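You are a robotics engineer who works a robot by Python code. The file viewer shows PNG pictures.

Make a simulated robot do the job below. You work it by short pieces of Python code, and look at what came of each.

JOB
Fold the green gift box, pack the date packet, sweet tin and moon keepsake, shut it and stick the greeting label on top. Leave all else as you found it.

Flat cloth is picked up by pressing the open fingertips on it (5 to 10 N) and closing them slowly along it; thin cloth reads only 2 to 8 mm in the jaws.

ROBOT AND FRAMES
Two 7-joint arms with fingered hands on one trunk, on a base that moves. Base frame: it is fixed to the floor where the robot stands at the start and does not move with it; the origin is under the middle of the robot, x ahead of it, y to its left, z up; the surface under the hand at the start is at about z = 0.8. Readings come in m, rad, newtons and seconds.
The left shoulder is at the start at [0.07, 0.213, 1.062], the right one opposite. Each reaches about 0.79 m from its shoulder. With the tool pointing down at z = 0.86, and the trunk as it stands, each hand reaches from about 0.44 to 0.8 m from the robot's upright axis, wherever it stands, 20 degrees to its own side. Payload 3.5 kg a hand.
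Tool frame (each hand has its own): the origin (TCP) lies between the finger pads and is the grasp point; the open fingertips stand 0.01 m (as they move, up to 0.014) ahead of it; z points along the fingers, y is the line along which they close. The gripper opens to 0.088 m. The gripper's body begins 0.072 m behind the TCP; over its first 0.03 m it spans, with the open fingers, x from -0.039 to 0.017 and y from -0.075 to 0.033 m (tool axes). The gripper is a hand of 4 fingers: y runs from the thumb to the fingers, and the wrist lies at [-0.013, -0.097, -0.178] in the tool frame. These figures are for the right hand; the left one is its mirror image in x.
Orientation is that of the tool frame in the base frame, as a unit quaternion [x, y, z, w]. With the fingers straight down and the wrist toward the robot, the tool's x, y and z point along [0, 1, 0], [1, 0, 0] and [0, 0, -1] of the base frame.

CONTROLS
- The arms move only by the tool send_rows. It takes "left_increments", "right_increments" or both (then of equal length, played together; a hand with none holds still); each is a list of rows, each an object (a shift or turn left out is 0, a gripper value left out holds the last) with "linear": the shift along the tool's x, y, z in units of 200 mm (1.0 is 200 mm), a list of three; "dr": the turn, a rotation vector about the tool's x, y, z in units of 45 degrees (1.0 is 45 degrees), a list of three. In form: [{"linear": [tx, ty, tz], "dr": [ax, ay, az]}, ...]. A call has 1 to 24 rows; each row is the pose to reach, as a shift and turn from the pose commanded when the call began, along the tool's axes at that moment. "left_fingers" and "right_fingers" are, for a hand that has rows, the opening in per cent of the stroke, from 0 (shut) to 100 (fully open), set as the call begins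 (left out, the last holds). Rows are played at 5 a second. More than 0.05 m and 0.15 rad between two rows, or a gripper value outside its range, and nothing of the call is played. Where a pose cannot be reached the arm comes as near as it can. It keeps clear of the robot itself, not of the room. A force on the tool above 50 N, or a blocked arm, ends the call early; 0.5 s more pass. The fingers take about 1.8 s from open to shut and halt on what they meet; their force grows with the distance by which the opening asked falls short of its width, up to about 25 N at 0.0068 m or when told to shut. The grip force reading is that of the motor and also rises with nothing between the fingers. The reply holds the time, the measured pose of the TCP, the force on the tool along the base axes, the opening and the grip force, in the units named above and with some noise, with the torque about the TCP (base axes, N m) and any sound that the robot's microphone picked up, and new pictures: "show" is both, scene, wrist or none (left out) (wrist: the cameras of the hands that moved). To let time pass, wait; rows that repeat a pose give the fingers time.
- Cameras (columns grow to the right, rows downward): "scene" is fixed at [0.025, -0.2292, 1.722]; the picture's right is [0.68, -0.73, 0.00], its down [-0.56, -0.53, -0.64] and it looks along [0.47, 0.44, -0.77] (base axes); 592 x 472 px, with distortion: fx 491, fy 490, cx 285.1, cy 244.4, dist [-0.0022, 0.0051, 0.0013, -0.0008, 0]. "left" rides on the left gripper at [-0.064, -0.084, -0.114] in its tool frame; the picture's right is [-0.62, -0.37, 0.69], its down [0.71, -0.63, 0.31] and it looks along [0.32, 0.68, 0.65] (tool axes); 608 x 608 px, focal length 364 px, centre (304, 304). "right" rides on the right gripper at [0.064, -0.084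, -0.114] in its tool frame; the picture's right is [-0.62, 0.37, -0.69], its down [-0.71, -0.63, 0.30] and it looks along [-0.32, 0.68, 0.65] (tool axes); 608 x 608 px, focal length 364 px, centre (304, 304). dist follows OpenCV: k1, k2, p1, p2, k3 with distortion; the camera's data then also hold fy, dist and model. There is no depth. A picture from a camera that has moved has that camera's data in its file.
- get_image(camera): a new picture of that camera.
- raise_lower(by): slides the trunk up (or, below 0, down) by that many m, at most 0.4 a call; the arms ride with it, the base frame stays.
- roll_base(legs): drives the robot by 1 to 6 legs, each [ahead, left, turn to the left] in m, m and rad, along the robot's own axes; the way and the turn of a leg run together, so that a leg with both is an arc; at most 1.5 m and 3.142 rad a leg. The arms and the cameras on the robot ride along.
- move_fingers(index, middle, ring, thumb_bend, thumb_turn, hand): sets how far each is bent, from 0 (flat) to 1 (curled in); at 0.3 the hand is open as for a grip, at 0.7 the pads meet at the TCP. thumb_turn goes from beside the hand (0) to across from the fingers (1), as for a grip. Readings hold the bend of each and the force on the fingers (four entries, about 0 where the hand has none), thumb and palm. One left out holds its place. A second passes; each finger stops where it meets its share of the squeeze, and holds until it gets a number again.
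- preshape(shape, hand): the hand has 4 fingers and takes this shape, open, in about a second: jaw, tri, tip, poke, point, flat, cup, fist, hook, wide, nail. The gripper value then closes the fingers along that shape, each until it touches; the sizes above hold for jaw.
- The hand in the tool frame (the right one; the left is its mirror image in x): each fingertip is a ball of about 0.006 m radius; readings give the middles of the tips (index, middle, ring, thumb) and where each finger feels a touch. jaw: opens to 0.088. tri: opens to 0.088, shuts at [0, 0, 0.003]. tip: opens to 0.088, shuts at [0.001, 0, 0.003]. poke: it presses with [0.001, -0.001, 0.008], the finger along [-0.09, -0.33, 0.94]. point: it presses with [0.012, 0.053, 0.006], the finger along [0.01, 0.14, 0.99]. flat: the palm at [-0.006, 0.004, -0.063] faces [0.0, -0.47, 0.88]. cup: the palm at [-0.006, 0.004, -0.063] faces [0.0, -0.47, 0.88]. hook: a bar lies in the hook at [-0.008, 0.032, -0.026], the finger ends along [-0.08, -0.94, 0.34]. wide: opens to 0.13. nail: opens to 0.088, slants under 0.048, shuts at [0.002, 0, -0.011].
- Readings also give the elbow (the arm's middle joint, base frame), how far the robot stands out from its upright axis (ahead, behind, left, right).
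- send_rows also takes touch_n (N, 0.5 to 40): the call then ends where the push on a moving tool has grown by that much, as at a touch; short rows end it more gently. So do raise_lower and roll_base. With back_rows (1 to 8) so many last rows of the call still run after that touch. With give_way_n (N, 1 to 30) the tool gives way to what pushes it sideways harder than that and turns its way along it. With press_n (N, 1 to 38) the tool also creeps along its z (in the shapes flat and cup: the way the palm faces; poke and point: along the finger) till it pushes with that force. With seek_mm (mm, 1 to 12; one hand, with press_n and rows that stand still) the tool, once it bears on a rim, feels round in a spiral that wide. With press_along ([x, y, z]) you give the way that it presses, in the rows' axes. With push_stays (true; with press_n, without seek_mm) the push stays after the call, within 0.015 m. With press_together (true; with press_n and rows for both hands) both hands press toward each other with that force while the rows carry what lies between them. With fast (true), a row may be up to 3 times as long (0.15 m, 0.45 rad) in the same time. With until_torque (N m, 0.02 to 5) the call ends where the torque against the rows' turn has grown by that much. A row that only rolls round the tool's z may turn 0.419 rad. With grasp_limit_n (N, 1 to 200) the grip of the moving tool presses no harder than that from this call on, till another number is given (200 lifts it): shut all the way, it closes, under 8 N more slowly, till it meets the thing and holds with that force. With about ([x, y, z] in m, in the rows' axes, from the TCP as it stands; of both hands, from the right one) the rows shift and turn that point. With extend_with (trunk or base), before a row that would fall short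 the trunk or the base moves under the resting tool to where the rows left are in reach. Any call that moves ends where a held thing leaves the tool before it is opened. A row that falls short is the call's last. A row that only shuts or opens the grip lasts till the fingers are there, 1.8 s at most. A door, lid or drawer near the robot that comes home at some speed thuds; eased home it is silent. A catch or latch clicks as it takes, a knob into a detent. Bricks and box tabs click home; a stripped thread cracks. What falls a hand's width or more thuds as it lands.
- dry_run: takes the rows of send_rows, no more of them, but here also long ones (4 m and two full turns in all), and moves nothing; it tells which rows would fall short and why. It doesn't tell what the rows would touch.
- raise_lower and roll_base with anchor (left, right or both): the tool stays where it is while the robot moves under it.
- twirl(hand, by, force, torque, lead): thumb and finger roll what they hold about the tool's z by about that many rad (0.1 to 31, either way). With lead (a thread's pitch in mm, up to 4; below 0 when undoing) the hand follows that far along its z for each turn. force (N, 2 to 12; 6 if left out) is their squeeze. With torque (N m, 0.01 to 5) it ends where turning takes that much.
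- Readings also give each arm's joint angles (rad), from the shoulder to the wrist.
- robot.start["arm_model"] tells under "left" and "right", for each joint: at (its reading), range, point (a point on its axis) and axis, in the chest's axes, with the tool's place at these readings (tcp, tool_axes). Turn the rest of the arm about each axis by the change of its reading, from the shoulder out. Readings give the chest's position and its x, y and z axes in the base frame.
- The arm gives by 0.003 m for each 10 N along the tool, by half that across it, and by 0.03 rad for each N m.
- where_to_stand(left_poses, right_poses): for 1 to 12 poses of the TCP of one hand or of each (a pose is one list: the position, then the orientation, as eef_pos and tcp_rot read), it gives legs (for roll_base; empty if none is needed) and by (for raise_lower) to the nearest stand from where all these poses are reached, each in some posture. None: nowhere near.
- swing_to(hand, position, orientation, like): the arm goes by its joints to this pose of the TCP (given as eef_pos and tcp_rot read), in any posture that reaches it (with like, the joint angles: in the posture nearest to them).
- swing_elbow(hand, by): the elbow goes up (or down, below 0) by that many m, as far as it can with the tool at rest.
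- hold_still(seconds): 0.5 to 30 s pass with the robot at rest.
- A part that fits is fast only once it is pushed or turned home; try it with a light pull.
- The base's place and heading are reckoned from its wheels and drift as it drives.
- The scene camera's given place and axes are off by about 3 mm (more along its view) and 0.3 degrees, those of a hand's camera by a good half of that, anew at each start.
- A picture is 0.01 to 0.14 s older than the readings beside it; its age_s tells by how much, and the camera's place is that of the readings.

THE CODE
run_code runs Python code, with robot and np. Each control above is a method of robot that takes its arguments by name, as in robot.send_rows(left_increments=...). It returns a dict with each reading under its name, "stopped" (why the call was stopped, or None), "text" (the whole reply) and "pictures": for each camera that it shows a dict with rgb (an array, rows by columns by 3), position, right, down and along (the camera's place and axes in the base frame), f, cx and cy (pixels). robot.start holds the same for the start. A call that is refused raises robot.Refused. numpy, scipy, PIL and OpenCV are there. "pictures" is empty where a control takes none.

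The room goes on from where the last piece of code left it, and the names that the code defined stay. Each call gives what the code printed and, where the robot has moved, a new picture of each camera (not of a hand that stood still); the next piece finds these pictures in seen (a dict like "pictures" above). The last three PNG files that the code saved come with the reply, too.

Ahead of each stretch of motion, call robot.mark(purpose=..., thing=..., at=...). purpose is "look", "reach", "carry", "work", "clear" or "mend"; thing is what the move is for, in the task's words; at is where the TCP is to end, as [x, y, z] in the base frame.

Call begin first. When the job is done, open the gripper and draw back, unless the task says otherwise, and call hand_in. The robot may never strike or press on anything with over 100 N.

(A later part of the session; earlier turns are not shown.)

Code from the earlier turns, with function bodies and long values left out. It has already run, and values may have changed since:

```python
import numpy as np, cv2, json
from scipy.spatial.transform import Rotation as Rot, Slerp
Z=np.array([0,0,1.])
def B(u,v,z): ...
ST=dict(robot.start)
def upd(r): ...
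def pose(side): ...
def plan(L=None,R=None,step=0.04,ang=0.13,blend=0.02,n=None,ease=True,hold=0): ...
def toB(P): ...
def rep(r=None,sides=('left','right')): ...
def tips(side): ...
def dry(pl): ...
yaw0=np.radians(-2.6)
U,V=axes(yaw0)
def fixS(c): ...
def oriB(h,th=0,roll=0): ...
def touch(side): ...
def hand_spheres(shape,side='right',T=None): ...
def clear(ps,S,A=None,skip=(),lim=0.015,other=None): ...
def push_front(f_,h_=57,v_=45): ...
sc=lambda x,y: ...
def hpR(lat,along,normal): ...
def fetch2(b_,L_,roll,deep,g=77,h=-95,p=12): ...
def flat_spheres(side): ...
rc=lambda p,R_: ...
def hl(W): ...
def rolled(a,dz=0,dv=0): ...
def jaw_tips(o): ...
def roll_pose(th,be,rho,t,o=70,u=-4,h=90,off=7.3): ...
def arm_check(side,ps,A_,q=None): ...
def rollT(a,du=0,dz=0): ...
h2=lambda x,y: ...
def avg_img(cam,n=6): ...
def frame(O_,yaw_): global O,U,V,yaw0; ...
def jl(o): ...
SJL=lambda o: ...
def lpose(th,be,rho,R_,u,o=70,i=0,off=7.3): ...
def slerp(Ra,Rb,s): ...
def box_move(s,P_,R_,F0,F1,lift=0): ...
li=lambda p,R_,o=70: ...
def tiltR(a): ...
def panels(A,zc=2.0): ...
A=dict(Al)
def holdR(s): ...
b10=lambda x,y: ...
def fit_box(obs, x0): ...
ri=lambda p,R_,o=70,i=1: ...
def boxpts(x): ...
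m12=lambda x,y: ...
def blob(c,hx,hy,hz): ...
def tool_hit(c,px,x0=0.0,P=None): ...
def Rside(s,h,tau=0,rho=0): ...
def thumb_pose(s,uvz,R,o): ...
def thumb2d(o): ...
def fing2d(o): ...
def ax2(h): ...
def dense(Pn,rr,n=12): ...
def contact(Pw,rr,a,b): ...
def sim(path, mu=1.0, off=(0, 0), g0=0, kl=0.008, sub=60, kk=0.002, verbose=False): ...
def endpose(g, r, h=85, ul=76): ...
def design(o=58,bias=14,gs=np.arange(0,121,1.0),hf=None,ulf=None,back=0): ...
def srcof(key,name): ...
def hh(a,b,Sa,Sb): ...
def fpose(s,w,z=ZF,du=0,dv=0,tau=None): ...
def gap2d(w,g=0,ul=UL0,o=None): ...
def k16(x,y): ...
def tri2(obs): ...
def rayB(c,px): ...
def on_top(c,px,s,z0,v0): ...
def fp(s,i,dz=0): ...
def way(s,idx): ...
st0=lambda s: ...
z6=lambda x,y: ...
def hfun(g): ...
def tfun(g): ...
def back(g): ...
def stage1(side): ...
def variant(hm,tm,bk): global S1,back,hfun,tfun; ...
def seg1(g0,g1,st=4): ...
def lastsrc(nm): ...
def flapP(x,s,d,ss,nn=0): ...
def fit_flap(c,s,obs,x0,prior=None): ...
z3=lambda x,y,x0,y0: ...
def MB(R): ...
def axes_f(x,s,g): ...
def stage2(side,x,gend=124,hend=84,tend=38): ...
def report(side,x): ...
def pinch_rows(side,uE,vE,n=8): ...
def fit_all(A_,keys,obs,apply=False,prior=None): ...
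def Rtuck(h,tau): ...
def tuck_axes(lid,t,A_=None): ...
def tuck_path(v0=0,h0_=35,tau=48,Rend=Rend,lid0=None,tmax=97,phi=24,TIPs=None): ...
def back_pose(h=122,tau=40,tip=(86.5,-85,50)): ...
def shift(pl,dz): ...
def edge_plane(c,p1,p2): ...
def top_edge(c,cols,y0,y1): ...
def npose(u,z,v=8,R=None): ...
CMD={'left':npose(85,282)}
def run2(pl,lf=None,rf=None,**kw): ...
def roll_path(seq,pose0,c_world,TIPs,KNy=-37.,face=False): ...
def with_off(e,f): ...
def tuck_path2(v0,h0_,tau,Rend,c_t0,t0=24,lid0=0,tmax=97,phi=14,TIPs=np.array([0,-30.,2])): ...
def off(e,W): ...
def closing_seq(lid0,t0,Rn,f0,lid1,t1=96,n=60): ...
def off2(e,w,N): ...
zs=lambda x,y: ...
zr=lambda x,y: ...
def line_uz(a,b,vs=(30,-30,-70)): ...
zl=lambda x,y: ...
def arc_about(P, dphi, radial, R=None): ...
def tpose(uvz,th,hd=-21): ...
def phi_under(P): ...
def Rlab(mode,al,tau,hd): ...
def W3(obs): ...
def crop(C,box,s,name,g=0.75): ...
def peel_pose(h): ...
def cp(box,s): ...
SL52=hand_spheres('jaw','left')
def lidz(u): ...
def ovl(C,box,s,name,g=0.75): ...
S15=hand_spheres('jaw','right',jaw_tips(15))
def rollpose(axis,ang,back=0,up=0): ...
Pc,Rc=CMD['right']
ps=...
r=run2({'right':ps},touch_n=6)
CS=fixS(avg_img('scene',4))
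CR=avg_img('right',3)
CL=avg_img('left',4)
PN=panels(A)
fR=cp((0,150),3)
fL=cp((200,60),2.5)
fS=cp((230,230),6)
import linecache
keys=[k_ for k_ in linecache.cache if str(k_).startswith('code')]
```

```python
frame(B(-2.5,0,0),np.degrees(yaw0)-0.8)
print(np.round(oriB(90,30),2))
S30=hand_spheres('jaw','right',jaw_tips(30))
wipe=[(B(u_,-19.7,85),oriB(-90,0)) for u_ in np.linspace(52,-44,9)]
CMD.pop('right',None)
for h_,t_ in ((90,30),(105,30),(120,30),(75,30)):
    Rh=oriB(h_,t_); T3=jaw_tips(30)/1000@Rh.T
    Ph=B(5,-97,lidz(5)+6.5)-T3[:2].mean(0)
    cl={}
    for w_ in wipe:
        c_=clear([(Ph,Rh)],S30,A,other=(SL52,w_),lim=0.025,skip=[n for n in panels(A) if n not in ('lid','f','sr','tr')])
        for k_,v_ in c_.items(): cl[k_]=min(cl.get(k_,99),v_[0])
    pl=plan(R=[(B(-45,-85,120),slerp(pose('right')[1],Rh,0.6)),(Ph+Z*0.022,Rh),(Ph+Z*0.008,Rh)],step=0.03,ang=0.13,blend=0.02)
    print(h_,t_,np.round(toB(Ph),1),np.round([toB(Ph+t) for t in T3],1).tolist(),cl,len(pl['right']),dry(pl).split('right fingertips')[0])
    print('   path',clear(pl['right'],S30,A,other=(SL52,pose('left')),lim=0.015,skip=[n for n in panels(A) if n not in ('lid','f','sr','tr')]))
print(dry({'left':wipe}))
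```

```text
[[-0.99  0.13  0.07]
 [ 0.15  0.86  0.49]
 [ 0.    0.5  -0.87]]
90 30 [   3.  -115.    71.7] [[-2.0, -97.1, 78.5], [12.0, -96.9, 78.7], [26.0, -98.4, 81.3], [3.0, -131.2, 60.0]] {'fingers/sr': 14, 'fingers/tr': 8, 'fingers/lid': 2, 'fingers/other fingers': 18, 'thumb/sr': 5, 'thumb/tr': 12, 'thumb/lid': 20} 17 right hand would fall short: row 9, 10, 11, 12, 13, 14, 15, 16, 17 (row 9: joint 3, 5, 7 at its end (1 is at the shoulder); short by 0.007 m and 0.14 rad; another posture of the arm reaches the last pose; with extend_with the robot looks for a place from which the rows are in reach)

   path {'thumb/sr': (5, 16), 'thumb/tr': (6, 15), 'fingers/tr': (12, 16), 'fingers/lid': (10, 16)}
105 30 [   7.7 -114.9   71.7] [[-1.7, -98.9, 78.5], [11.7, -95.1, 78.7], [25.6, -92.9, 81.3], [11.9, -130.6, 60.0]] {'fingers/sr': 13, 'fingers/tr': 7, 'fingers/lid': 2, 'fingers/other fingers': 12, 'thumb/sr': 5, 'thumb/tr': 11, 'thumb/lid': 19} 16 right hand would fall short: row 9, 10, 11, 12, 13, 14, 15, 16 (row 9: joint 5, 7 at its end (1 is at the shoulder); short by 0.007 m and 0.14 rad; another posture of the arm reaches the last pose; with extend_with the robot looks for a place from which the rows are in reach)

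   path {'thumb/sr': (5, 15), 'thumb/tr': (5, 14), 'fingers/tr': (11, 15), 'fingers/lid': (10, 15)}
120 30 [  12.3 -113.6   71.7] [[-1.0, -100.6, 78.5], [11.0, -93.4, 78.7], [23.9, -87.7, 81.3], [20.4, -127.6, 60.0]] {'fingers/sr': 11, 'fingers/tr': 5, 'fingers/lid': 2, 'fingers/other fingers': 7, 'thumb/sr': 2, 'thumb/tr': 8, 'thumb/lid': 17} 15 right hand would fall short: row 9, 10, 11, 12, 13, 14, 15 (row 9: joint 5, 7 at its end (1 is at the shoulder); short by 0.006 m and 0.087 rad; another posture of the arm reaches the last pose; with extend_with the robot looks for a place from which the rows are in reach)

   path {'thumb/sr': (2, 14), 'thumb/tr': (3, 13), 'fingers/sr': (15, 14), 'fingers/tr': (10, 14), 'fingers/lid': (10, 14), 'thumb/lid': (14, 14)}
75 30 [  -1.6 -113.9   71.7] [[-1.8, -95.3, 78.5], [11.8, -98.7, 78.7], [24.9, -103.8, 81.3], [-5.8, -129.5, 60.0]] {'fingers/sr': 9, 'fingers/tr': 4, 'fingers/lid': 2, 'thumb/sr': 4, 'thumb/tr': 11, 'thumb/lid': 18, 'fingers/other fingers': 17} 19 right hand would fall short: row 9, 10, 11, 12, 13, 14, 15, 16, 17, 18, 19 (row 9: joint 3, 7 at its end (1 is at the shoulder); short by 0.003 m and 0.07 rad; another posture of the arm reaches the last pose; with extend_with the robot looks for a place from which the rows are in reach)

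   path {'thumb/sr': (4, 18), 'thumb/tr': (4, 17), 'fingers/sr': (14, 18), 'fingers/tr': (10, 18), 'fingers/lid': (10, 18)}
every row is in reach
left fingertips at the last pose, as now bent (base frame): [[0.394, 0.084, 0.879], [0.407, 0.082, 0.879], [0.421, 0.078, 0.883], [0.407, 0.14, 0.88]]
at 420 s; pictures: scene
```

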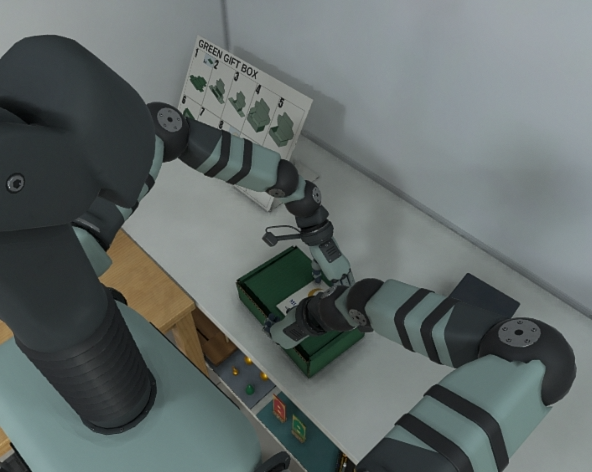

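```python
skipP=[n for n in panels(A) if n not in ('lid','f','sr','tr')]
res_=[]
for al_,ta_,hd_ in ((88,35,0),(88,25,0),(88,15,0),(88,25,-20),(88,15,-20),(88,25,-40),(88,35,-20)):
    Rh=Rlab('sup',al_,ta_,np.degrees(yaw0)+hd_); T3=jaw_tips(15)/1000@Rh.T
    Ph=B(-5,-95,lidz(-5)+6)-T3[[0,3]].mean(0)
    cl={}
    for w_ in wipe:
        c_=clear([(Ph,Rh)],S15,A,other=(SL52,w_),lim=0.025,skip=skipP)
        for k_,v_ in c_.items(): cl[k_]=min(cl.get(k_,99),v_[0])
    pl=plan(R=[(B(-45,-80,112),slerp(pose('right')[1],Rh,0.65)),(Ph+Z*0.02,Rh),(Ph+Z*0.006,Rh)],step=0.02,ang=0.11,blend=0.015)
    print(al_,ta_,hd_,np.round(toB(Ph),1),np.round([toB(Ph+t) for t in T3],0).tolist(),cl,len(pl['right']),dry(pl).split('right fingertips')[0][:170])
```

```text
88 35 0 [ -5.6 -94.4  81.1] [[-18.0, -97.0, 75.0], [-18.0, -85.0, 83.0], [-19.0, -76.0, 94.0], [8.0, -93.0, 80.0]] {'fingers/sr': 10, 'fingers/tr': 5, 'fingers/lid': 0, 'thumb/sr': 17, 'thumb/tr': 12, 'thumb/lid': 3, 'fingers/other fingers': 8} 7 every row is in reach

88 25 0 [ -5.6 -93.8  80.9] [[-18.0, -97.0, 76.0], [-18.0, -84.0, 82.0], [-19.0, -73.0, 90.0], [8.0, -93.0, 80.0]] {'fingers/sr': 12, 'fingers/tr': 7, 'fingers/lid': 0, 'thumb/sr': 18, 'thumb/tr': 13, 'thumb/lid': 3, 'fingers/other fingers': 6} 8 every row is in reach

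88 15 0 [ -5.6 -93.2  80.7] [[-18.0, -97.0, 76.0], [-18.0, -84.0, 80.0], [-18.0, -71.0, 86.0], [8.0, -93.0, 79.0]] {'fingers/sr': 14, 'fingers/tr': 8, 'fingers/lid': 0, 'thumb/sr': 19, 'thumb/tr': 13, 'thumb/lid': 2, 'fingers/other fingers': 1, 'body/other body': 19, 'thumb/other fingers': 24, 'body/other fingers': 16, 'fingers/other body': 22} 9 every row is in reach

88 25 -20 [ -5.2 -93.7  80.9] [[-18.0, -93.0, 76.0], [-14.0, -80.0, 82.0], [-10.0, -70.0, 90.0], [8.0, -97.0, 80.0]] {'fingers/sr': 18, 'fingers/tr': 12, 'fingers/lid': 0, 'thumb/sr': 14, 'thumb/tr': 8, 'thumb/lid': 3, 'fingers/other fingers': -5, 'body/other body': 23, 'body/other fingers': 20, 'fingers/other body': 22} 9 every row is in reach

88 15 -20 [ -5.  -93.1  80.7] [[-18.0, -93.0, 76.0], [-14.0, -80.0, 80.0], [-9.0, -68.0, 86.0], [8.0, -97.0, 79.0]] {'fingers/sr': 19, 'fingers/tr': 12, 'fingers/lid': 0, 'thumb/sr': 15, 'thumb/tr': 9, 'thumb/lid': 2, 'fingers/other fingers': -11, 'body/other body': 11, 'body/other fingers': 9, 'fingers/other body': 13} 10 every row is in reach

88 25 -40 [ -4.7 -93.7  80.9] [[-16.0, -88.0, 76.0], [-8.0, -78.0, 82.0], [-1.0, -69.0, 90.0], [6.0, -102.0, 80.0]] {'fingers/sr': 23, 'fingers/tr': 17, 'fingers/lid': 0, 'thumb/sr': 10, 'thumb/tr': 5, 'thumb/lid': 3, 'fingers/other fingers': -14, 'body/other body': 15, 'body/other fingers': 13, 'fingers/other body': 14} 11 right hand would fall short: row 8, 9, 10, 11 (row 8: joint 5, 7 at its end (1 is at the shoulder); short by 0.011 m and 0.122 rad; another posture of the arm reaches the
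88 35 -20 [ -5.4 -94.2  81.1] [[-18.0, -92.0, 75.0], [-14.0, -81.0, 83.0], [-11.0, -72.0, 94.0], [8.0, -98.0, 80.0]] {'fingers/sr': 17, 'fingers/tr': 11, 'fingers/lid': 0, 'thumb/sr': 13, 'thumb/tr': 8, 'thumb/lid': 3, 'fingers/other fingers': 2} 8 every row is in reach
at 420 s; pictures: scene
```

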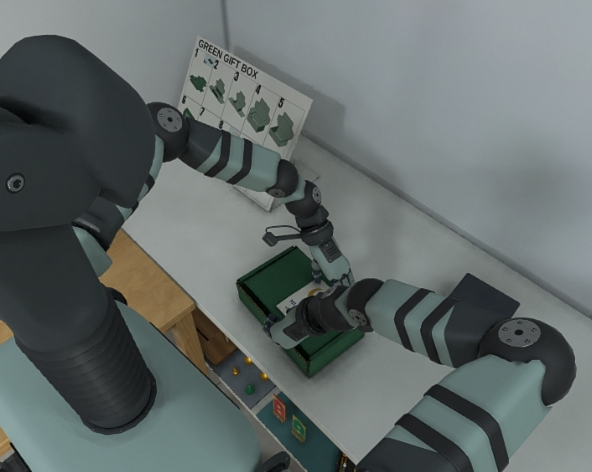

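```python
Rh=Rlab('sup',94,30,np.degrees(yaw0)+10); T3=jaw_tips(15)/1000@Rh.T
Ph=B(-5,-97,lidz(-5)+6)-T3[[0,3]].mean(0)
cl={}
for w_ in wipe:
    for k_,v_ in clear([(Ph,Rh)],S15,A,other=(SL52,w_),lim=0.025,skip=skipP).items(): cl[k_]=min(cl.get(k_,99),v_[0])
pl=plan(R=[(B(-45,-85,112),slerp(pose('right')[1],Rh,0.65)),(Ph+Z*0.02,Rh),(Ph+Z*0.007,Rh)],step=0.018,ang=0.1,blend=0.015)
txt=dry(pl); c2=clear(pl['right'],S15,A,other=(SL52,pose('left')),lim=0.015,skip=skipP)
print(np.round([toB(Ph+t) for t in T3],0).tolist(),cl,c2,len(pl['right']),txt[:120])
if txt.startswith('every row') and min(v_[0] for v_ in c2.values())>=3 and cl.get('fingers/other fingers',99)>=8:
    robot.mark(purpose='reach',thing='green gift box',at=Ph.tolist())
    r=run2(pl)
    if not r['stopped']:
        robot.mark(purpose='work',thing='green gift box',at=Ph.tolist())
        r=upd(robot.send_rows(right_increments=[{'linear':[0,0,0],'dr':[0,0,0]}]*8,press_n=13,press_along=(Rh.T@np.array([0,0,-1.])).tolist(),push_stays=True,grasp_limit_n=200)); rep(r); CMD.pop('right',None)
        print(touch('right'),np.round([toB(t) for t in tips('right')],1))
```

```text
[[-18.0, -101.0, 77.0], [-19.0, -89.0, 84.0], [-20.0, -79.0, 93.0], [8.0, -93.0, 78.0]] {'fingers/sr': 8, 'fingers/tr': 4, 'fingers/lid': 1, 'thumb/sr': 17, 'thumb/tr': 12, 'thumb/lid': 1, 'fingers/other fingers': 11} {'fingers/tr': (8, 8), 'fingers/sr': (13, 8), 'fingers/lid': (8, 8), 'thumb/lid': (8, 8)} 9 every row is in reach
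right fingertips at the last pose, as now bent (base frame): [[0.417, 0.025, 0.883], [0.418, 0.037
t=421.8 stopped: None
   | right joints allow a turn about the tool's z of: [0.873, -1.571]
  right B [ -7.  -96.3  86.6] ang [179.6   4.1 -29.7] F [0.5, -0.9, 0.7] open 0.0127 ff [0.0, 0.0, 0.0, 0.2, 0.1, 0.0] q [ 1.61 -0.02  0.86  1.02  0.72 -1.24  2.71]
t=423.9 stopped: None
   | right joints allow a turn about the tool's z of: [0.873, -1.571]
  left B [ 54.9 -20.1  84.8] ang [-97.9   0.4   0.8] F [-0.7, 0.7, 13.1] open 0.0458 ff [0.0, 6.5, 0.0, 0.0, 7.7, 0.0] q [ 1.74  0.47  0.83  1.43  0.33 -0.6  -2.06]
  right B [ -5.7 -95.1  84.3] ang [179.3   4.4 -30.2] F [-1.7, -0.9, 13.0] open 0.0139 ff [9.6, 0.1, 0.1, 0.0, 3.6, 0.0] q [ 1.6  -0.03  0.85  1.    0.72 -1.26  2.7 ]
[[-18.3, -100.8, 72.0], None, None, [8.7, -90.3, 72.6]] [[ -17.8 -100.2   80.5]
 [ -18.9  -88.5   87.5]
 [ -20.9  -77.9   96.2]
 [   7.2  -91.7   81.4]]
at 424 s; pictures: scene, right
```

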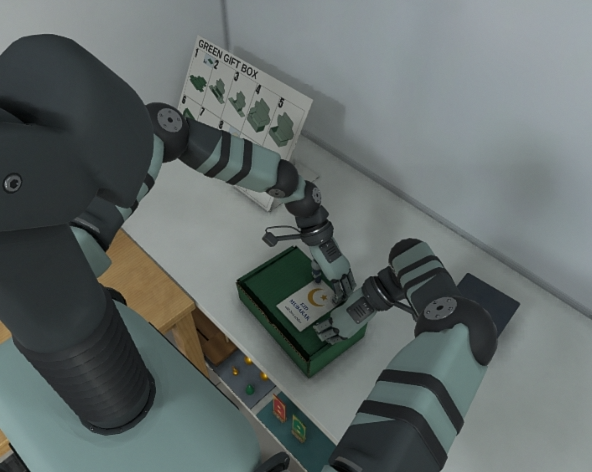

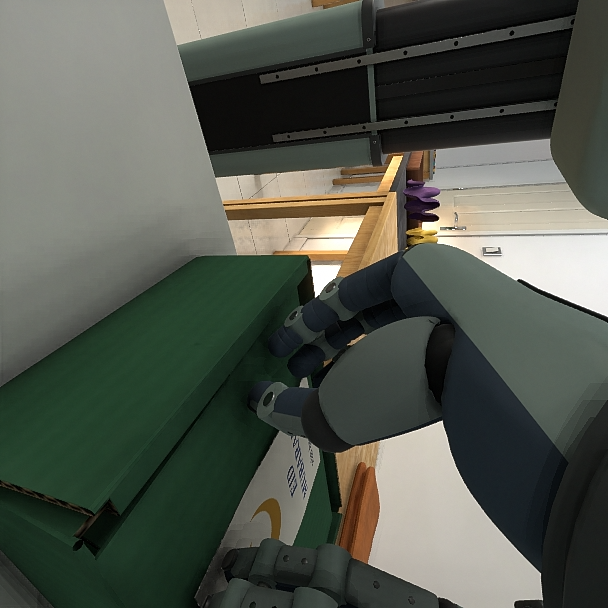

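```python
def relrows(side,vecs):
    R_=pose(side)[1]; return [{'linear':(R_.T@np.array(v_)/0.2).tolist(),'dr':[0,0,0]} for v_ in vecs]
sl_=np.tan(np.radians(2.7))
ds=[2,6,12,19,26,33,40,47,52]
robot.mark(purpose='work',thing='greeting label',at=B(3,-19.7,82).tolist())
r=upd(robot.send_rows(left_increments=relrows('left',[(-U*d_-Z*d_*sl_+V*min(1.0,d_/20))/1000 for d_ in ds]),press_n=11,push_stays=True)); rep(r); CMD.pop('left',None)
print(touch('left'),touch('right'))
TGT=[(64.6,18.8),(64.6,-58.2),(-50.8,-58.2),(-50.8,18.8)]
CS=fixS(avg_img('scene',4)); CL=avg_img('left',4)
ovl(CL,(200,60,608,608),2,'b.png'); ovl(CS,(230,230,390,390),6,'c.png')
```

```text
t=426.2 stopped: None
   | left joints allow a turn about the tool's z of: [1.745, -2.793]
  left B [  5.1 -20.2  83.6] ang [-97.9   0.5   1.2] F [3.0, -0.5, 10.0] open 0.0467 ff [0.8, 5.0, 0.0, 0.0, 3.9, 0.0] q [ 1.79  0.59  0.79  1.69  0.31 -0.45 -2.06]
  right B [ -4.4 -95.   83.1] ang [179.6   4.1 -30.3] F [-1.4, -0.3, 11.9] open 0.0167 ff [4.0, 0.0, 0.1, 0.1, 7.3, 0.1] q [ 1.61 -0.02  0.85  1.01  0.72 -1.25  2.7 ]
[[-3.1, -52.3, 74.1], [14.8, -47.9, 74.4], None, [0.4, 14.1, 74.0]] [[-17.0, -99.1, 71.6], None, None, [9.3, -90.0, 72.4]]
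at 426 s; pictures: scene, left, b.png, c.png
```

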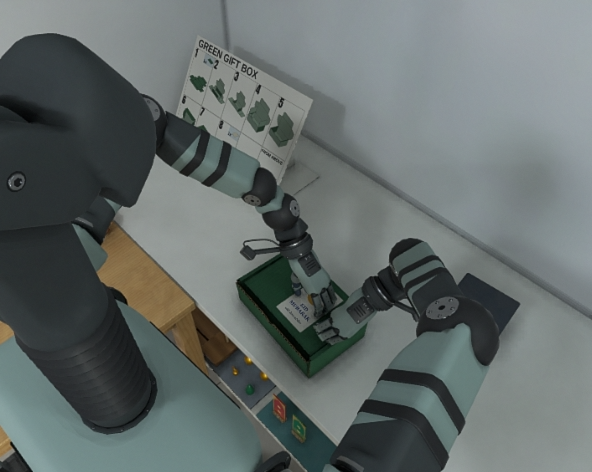

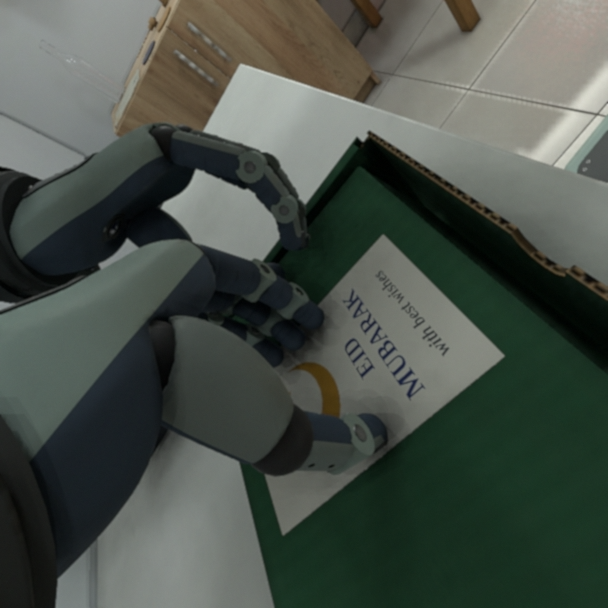

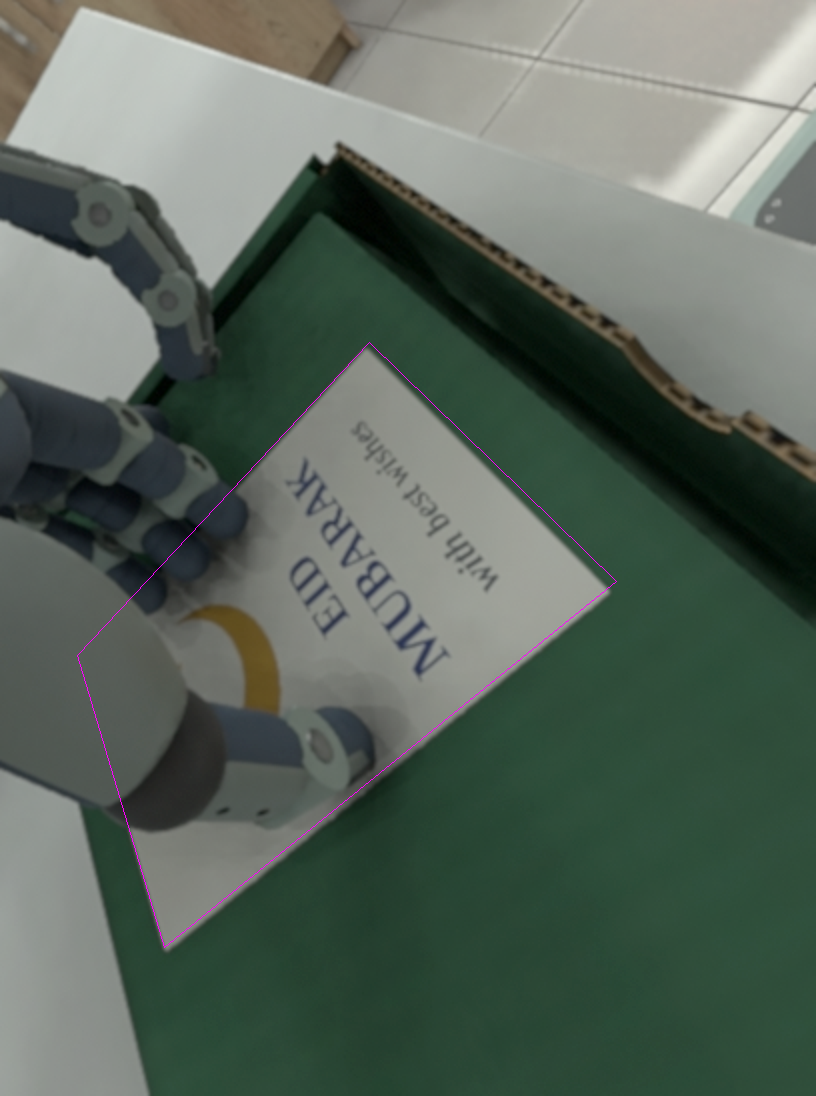

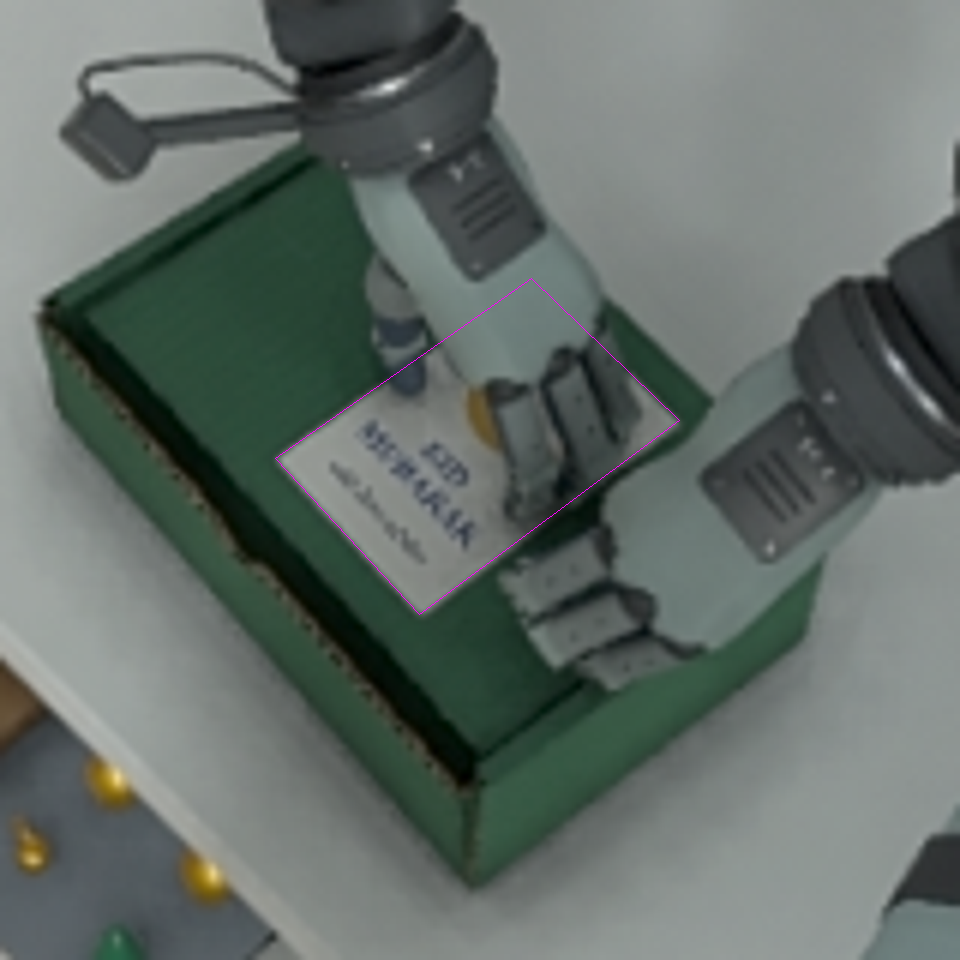

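```python
ds=[3,9,16,23,30,37,43,47,48]
robot.mark(purpose='work',thing='greeting label',at=B(-42,-19.7,80).tolist())
r=upd(robot.send_rows(left_increments=relrows('left',[(-U*d_-Z*d_*sl_)/1000 for d_ in ds]),press_n=11,push_stays=True)); rep(r); CMD.pop('left',None)
print(touch('left'),touch('right'))
CS=fixS(avg_img('scene',4)); CL=avg_img('left',4)
ovl(CL,(100,60,608,608),2,'b.png'); ovl(CS,(230,230,390,390),6,'c.png')
```

```text
t=428.5 stopped: None
   | left joints allow a turn about the tool's z of: [1.745, -1.396]
  left B [-42.7 -21.   81.5] ang [-97.9   0.5   1.2] F [4.2, -1.3, 13.3] open 0.0424 ff [3.0, 2.2, 0.1, 0.0, 7.4, 0.0] q [ 1.83  0.68  0.74  1.9   0.31 -0.32 -2.06]
  right B [ -3.2 -94.7  84. ] ang [179.6   4.1 -30.3] F [0.3, -0.8, 12.3] open 0.0154 ff [9.6, 0.0, 0.1, 0.0, 2.9, 0.1] q [ 1.61 -0.02  0.86  1.01  0.72 -1.25  2.71]
[[-49.4, -51.5, 71.9], [-32.8, -47.9, 72.3], None, [-41.8, 9.2, 71.9]] [[-16.2, -99.3, 72.4], None, None, [11.2, -89.9, 73.0]]
at 429 s; pictures: scene, left, b.png, c.png
```

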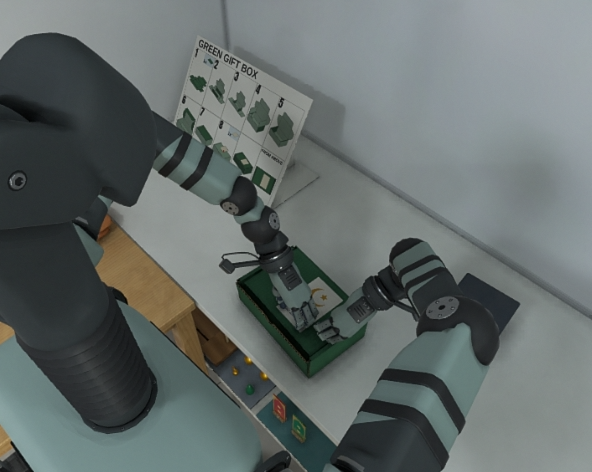

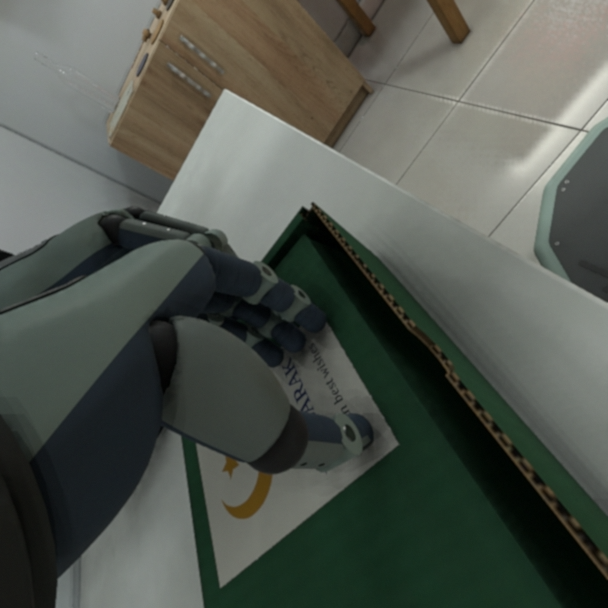

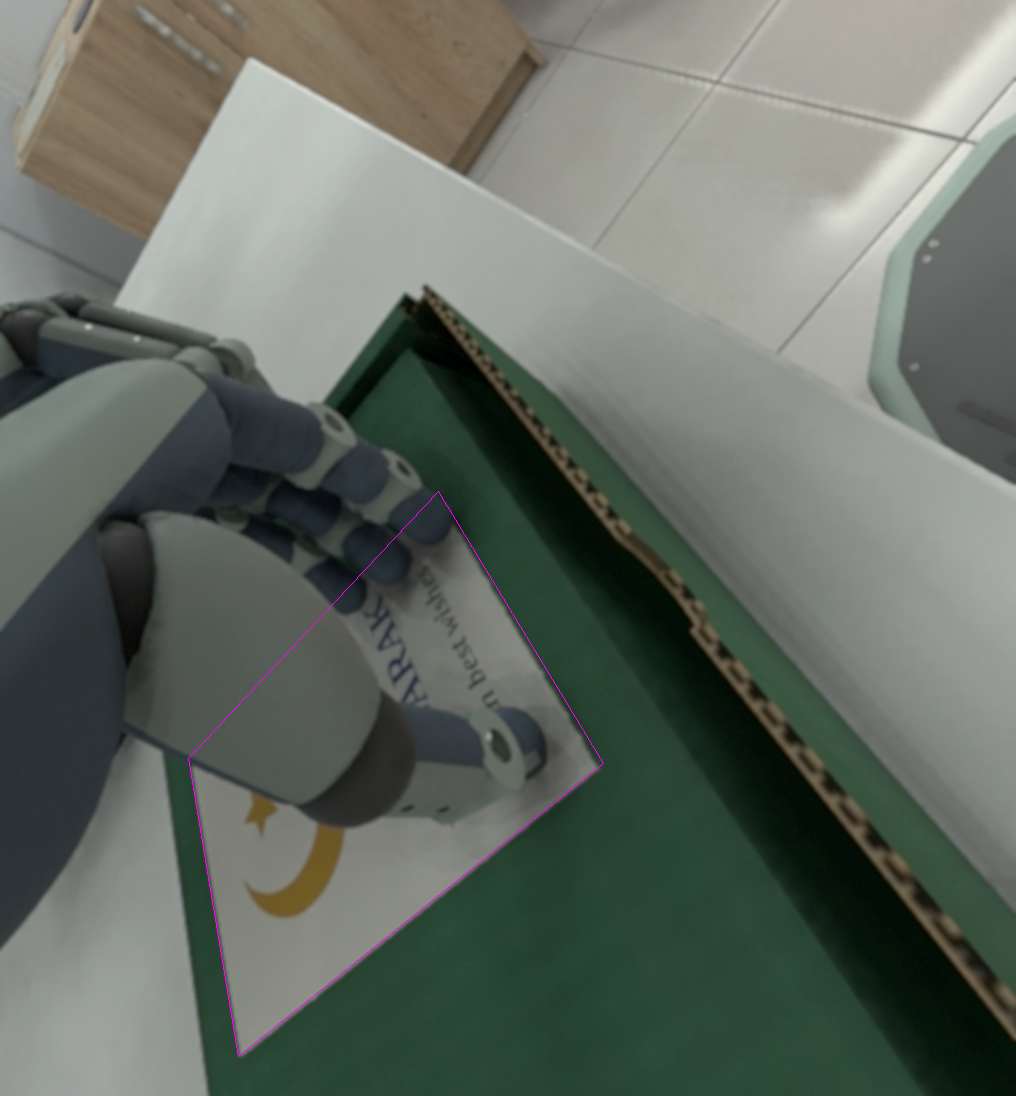

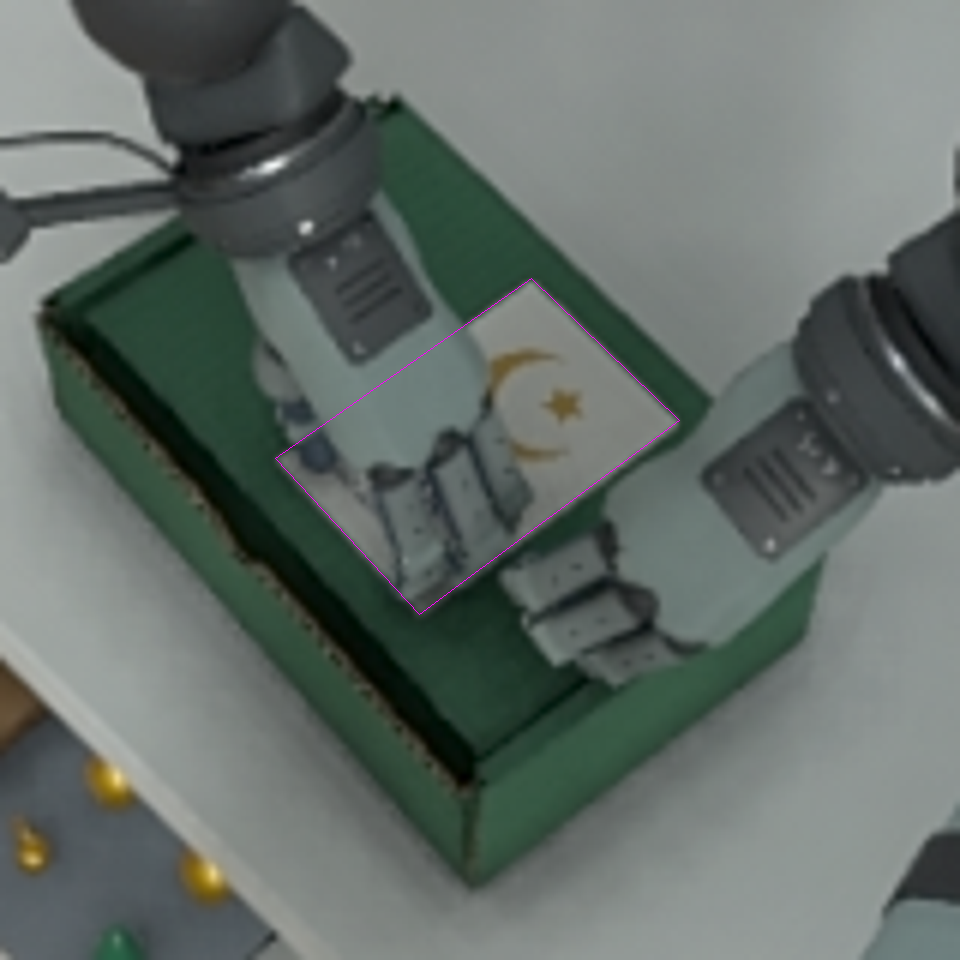

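```python
robot.mark(purpose='reach',thing='greeting label',at=B(51,-19.7,88).tolist())
r=upd(robot.send_rows(left_increments=relrows('left',[(Z*5+U*0.5)/1000,(Z*11+U*2)/1000,(Z*17+U*7)/1000]))); rep(r); CMD.pop('left',None)
print(touch('left'))
if abs(ST['left_force'][2])<2 and max(ST['left_finger forces'])<0.35 and not r['stopped']:
    RL2=Rot.from_rotvec(-V*np.radians(2.0)).as_matrix()@oriB(-90,0)
    pl=plan(L=[(B(0,-19.7,99),RL2),(B(44,-19.7,98),RL2),(B(51,-19.7,89),RL2)],step=0.02,blend=0.015)
    r=run2(pl,lf=8); rep(None,('right',))
    print(np.round([toB(t) for t in tips('left')],1))
CS=fixS(avg_img('scene',4)); CL=avg_img('left',4)
ovl(CL,(200,60,608,608),2,'b.png'); ovl(CS,(230,230,390,390),6,'c.png')
```

```text
t=430.3 stopped: None
   | left joints allow a turn about the tool's z of: [1.745, -1.396]
  left B [-39.9 -17.7  91.4] ang [-98.    0.3   0.6] F [-0.1, 0.0, 0.4] open 0.0453 ff [0.0, 0.0, 0.1, 0.0, 0.0, 0.0] q [ 1.86  0.68  0.75  1.89  0.32 -0.35 -2.04]
  right B [ -2.7 -94.9  84.4] ang [179.5   4.  -30.1] F [-1.8, -0.7, 12.5] open 0.0131 ff [6.3, 0.0, 0.0, 0.1, 5.7, 0.0] q [ 1.61 -0.02  0.85  1.01  0.72 -1.25  2.7 ]
[[-46.7, -48.2, 81.8], [-30.1, -44.6, 82.0], None, [-39.0, 12.4, 81.9]]
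t=432.0 stopped: None
   | left joints allow a turn about the tool's z of: [1.92, -2.443]
  left B [ 52.6 -19.9  89.9] ang [-98.3  -0.2   1.7] F [-0.5, -0.9, -1.2] open 0.0083 ff [0.0, 0.0, 0.1, 0.1, 0.0, 0.1] q [ 1.78  0.47  0.78  1.48  0.28 -0.58 -2.03]
  right B [ -3.5 -95.   84.2] ang [179.5   4.  -30.2] F [-1.9, -0.2, 11.8] open 0.0147 ff [3.0, 0.0, 0.0, 0.0, 9.3, 0.1] q [ 1.61 -0.02  0.86  1.01  0.72 -1.24  2.7 ]
[[ 47.8 -26.3  88. ]
 [ 61.2 -29.   87.3]
 [ 75.3 -29.5  89.7]
 [ 52.6 -13.9  88.9]]
at 432 s; pictures: scene, left, b.png, c.png
```

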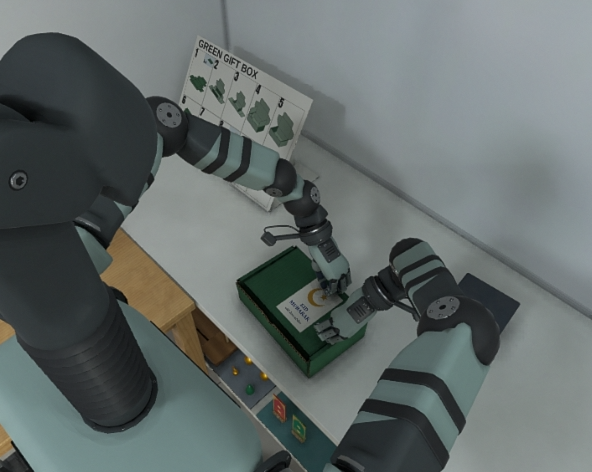

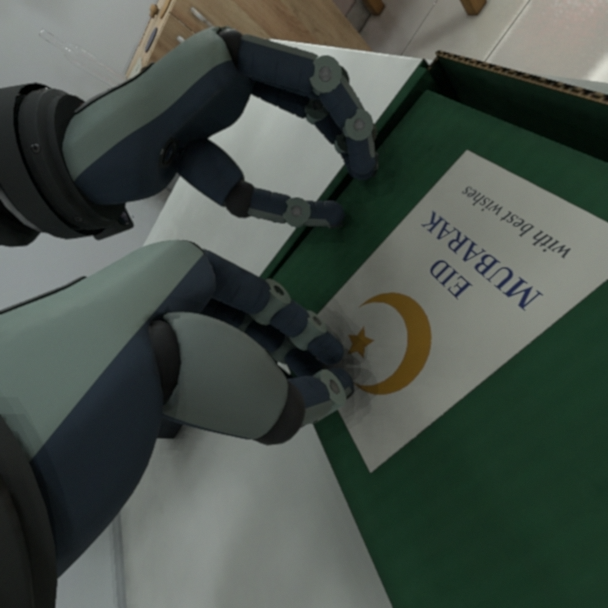

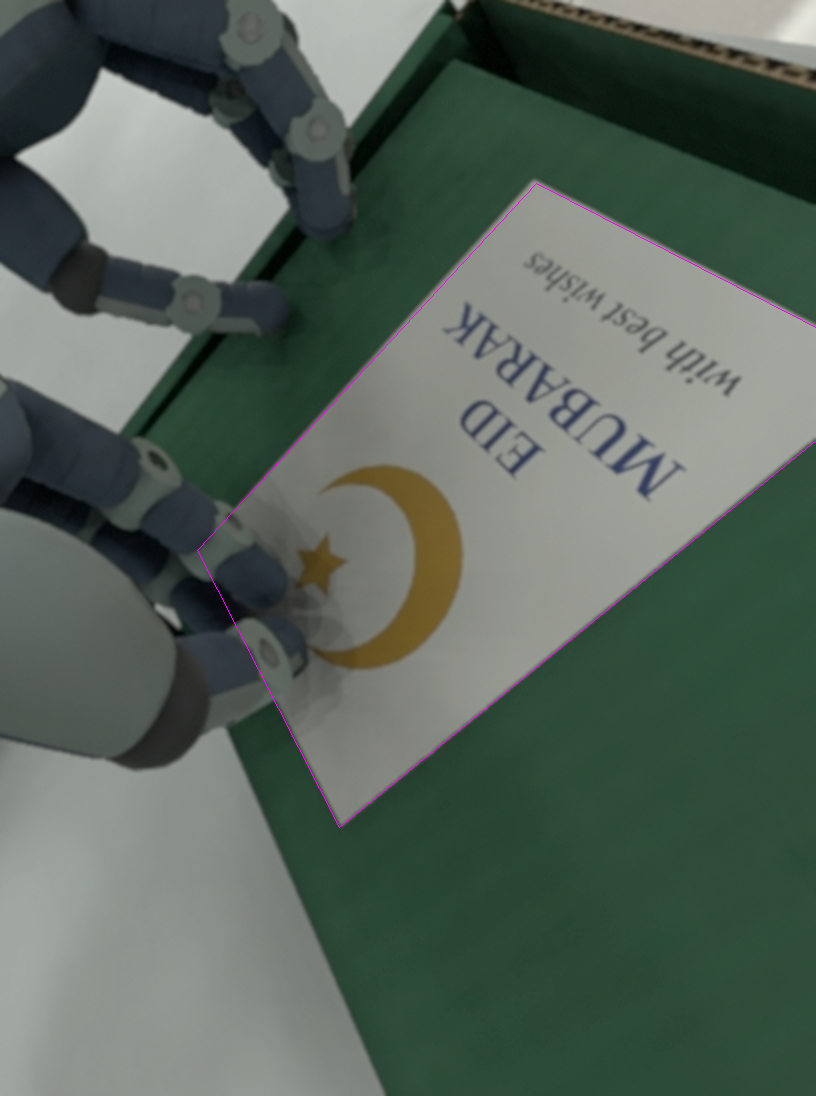

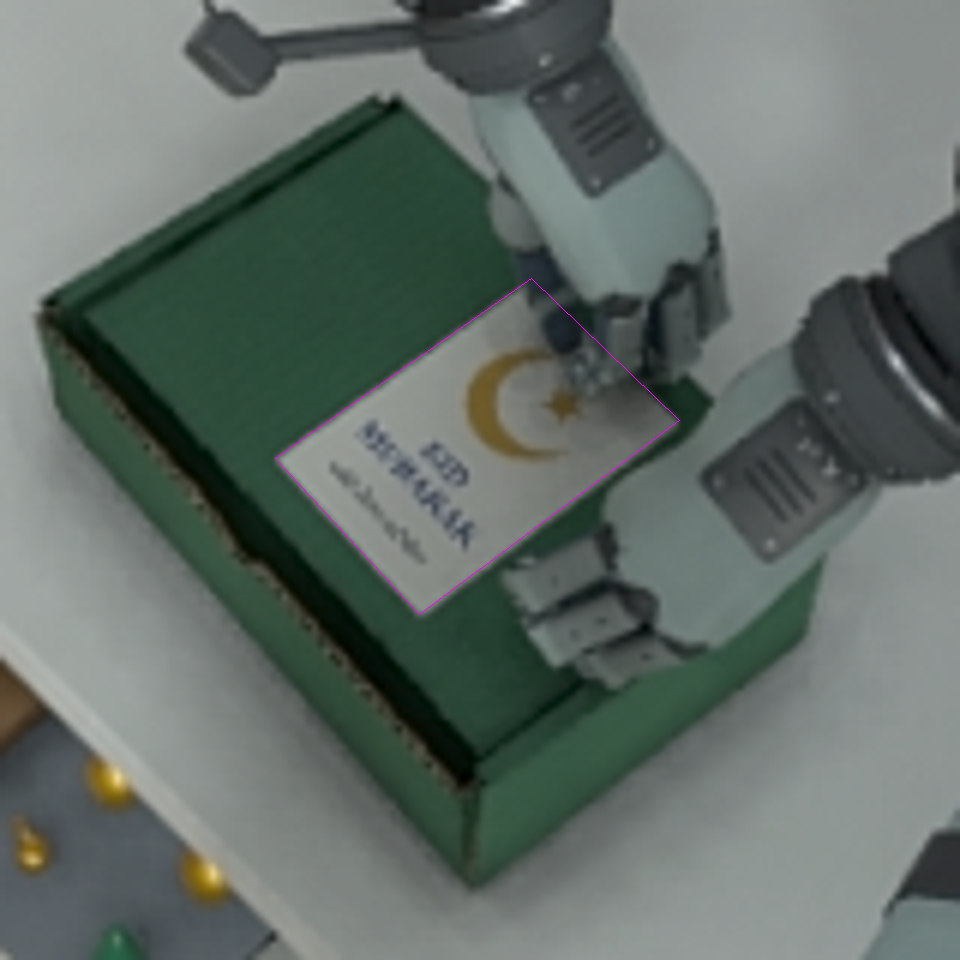

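```python
ds=[0,0,0,0,0,2,6,12,19,26,33,40,47,54,61,68,75,82,88,92,93]
robot.mark(purpose='work',thing='greeting label',at=B(-41,-19.7,81).tolist())
r=upd(robot.send_rows(left_increments=relrows('left',[(-U*d_-Z*d_*sl_+V*min(1.5,d_/6))/1000 for d_ in ds]),press_n=10)); rep(r); CMD.pop('left',None)
print(touch('left'),touch('right'))
CS=fixS(avg_img('scene',4)); CL=avg_img('left',4)
ovl(CL,(100,60,608,608),2,'b.png'); ovl(CS,(230,230,390,390),6,'c.png')
```

```text
t=436.7 stopped: None
   | left joints allow a turn about the tool's z of: [1.745, -1.396]
  left B [-38.1 -19.5  83.1] ang [-98.4   0.    2.5] F [3.6, -1.9, 10.1] open 0.0051 ff [3.9, 0.2, 0.0, 0.0, 8.3, 0.1] q [ 1.86  0.65  0.69  1.89  0.25 -0.31 -2.05]
  right B [ -3.  -94.4  84.4] ang [179.7   3.8 -30.2] F [-0.5, -0.7, 12.6] open 0.0146 ff [5.1, 0.1, 0.1, 0.0, 8.1, 0.0] q [ 1.61 -0.02  0.86  1.01  0.72 -1.24  2.7 ]
[[-45.3, -27.3, 72.6], None, None, [-37.0, -7.5, 73.5]] [[-17.1, -99.6, 72.5], None, None, [11.5, -89.6, 73.1]]
at 437 s; pictures: scene, left, b.png, c.png
```

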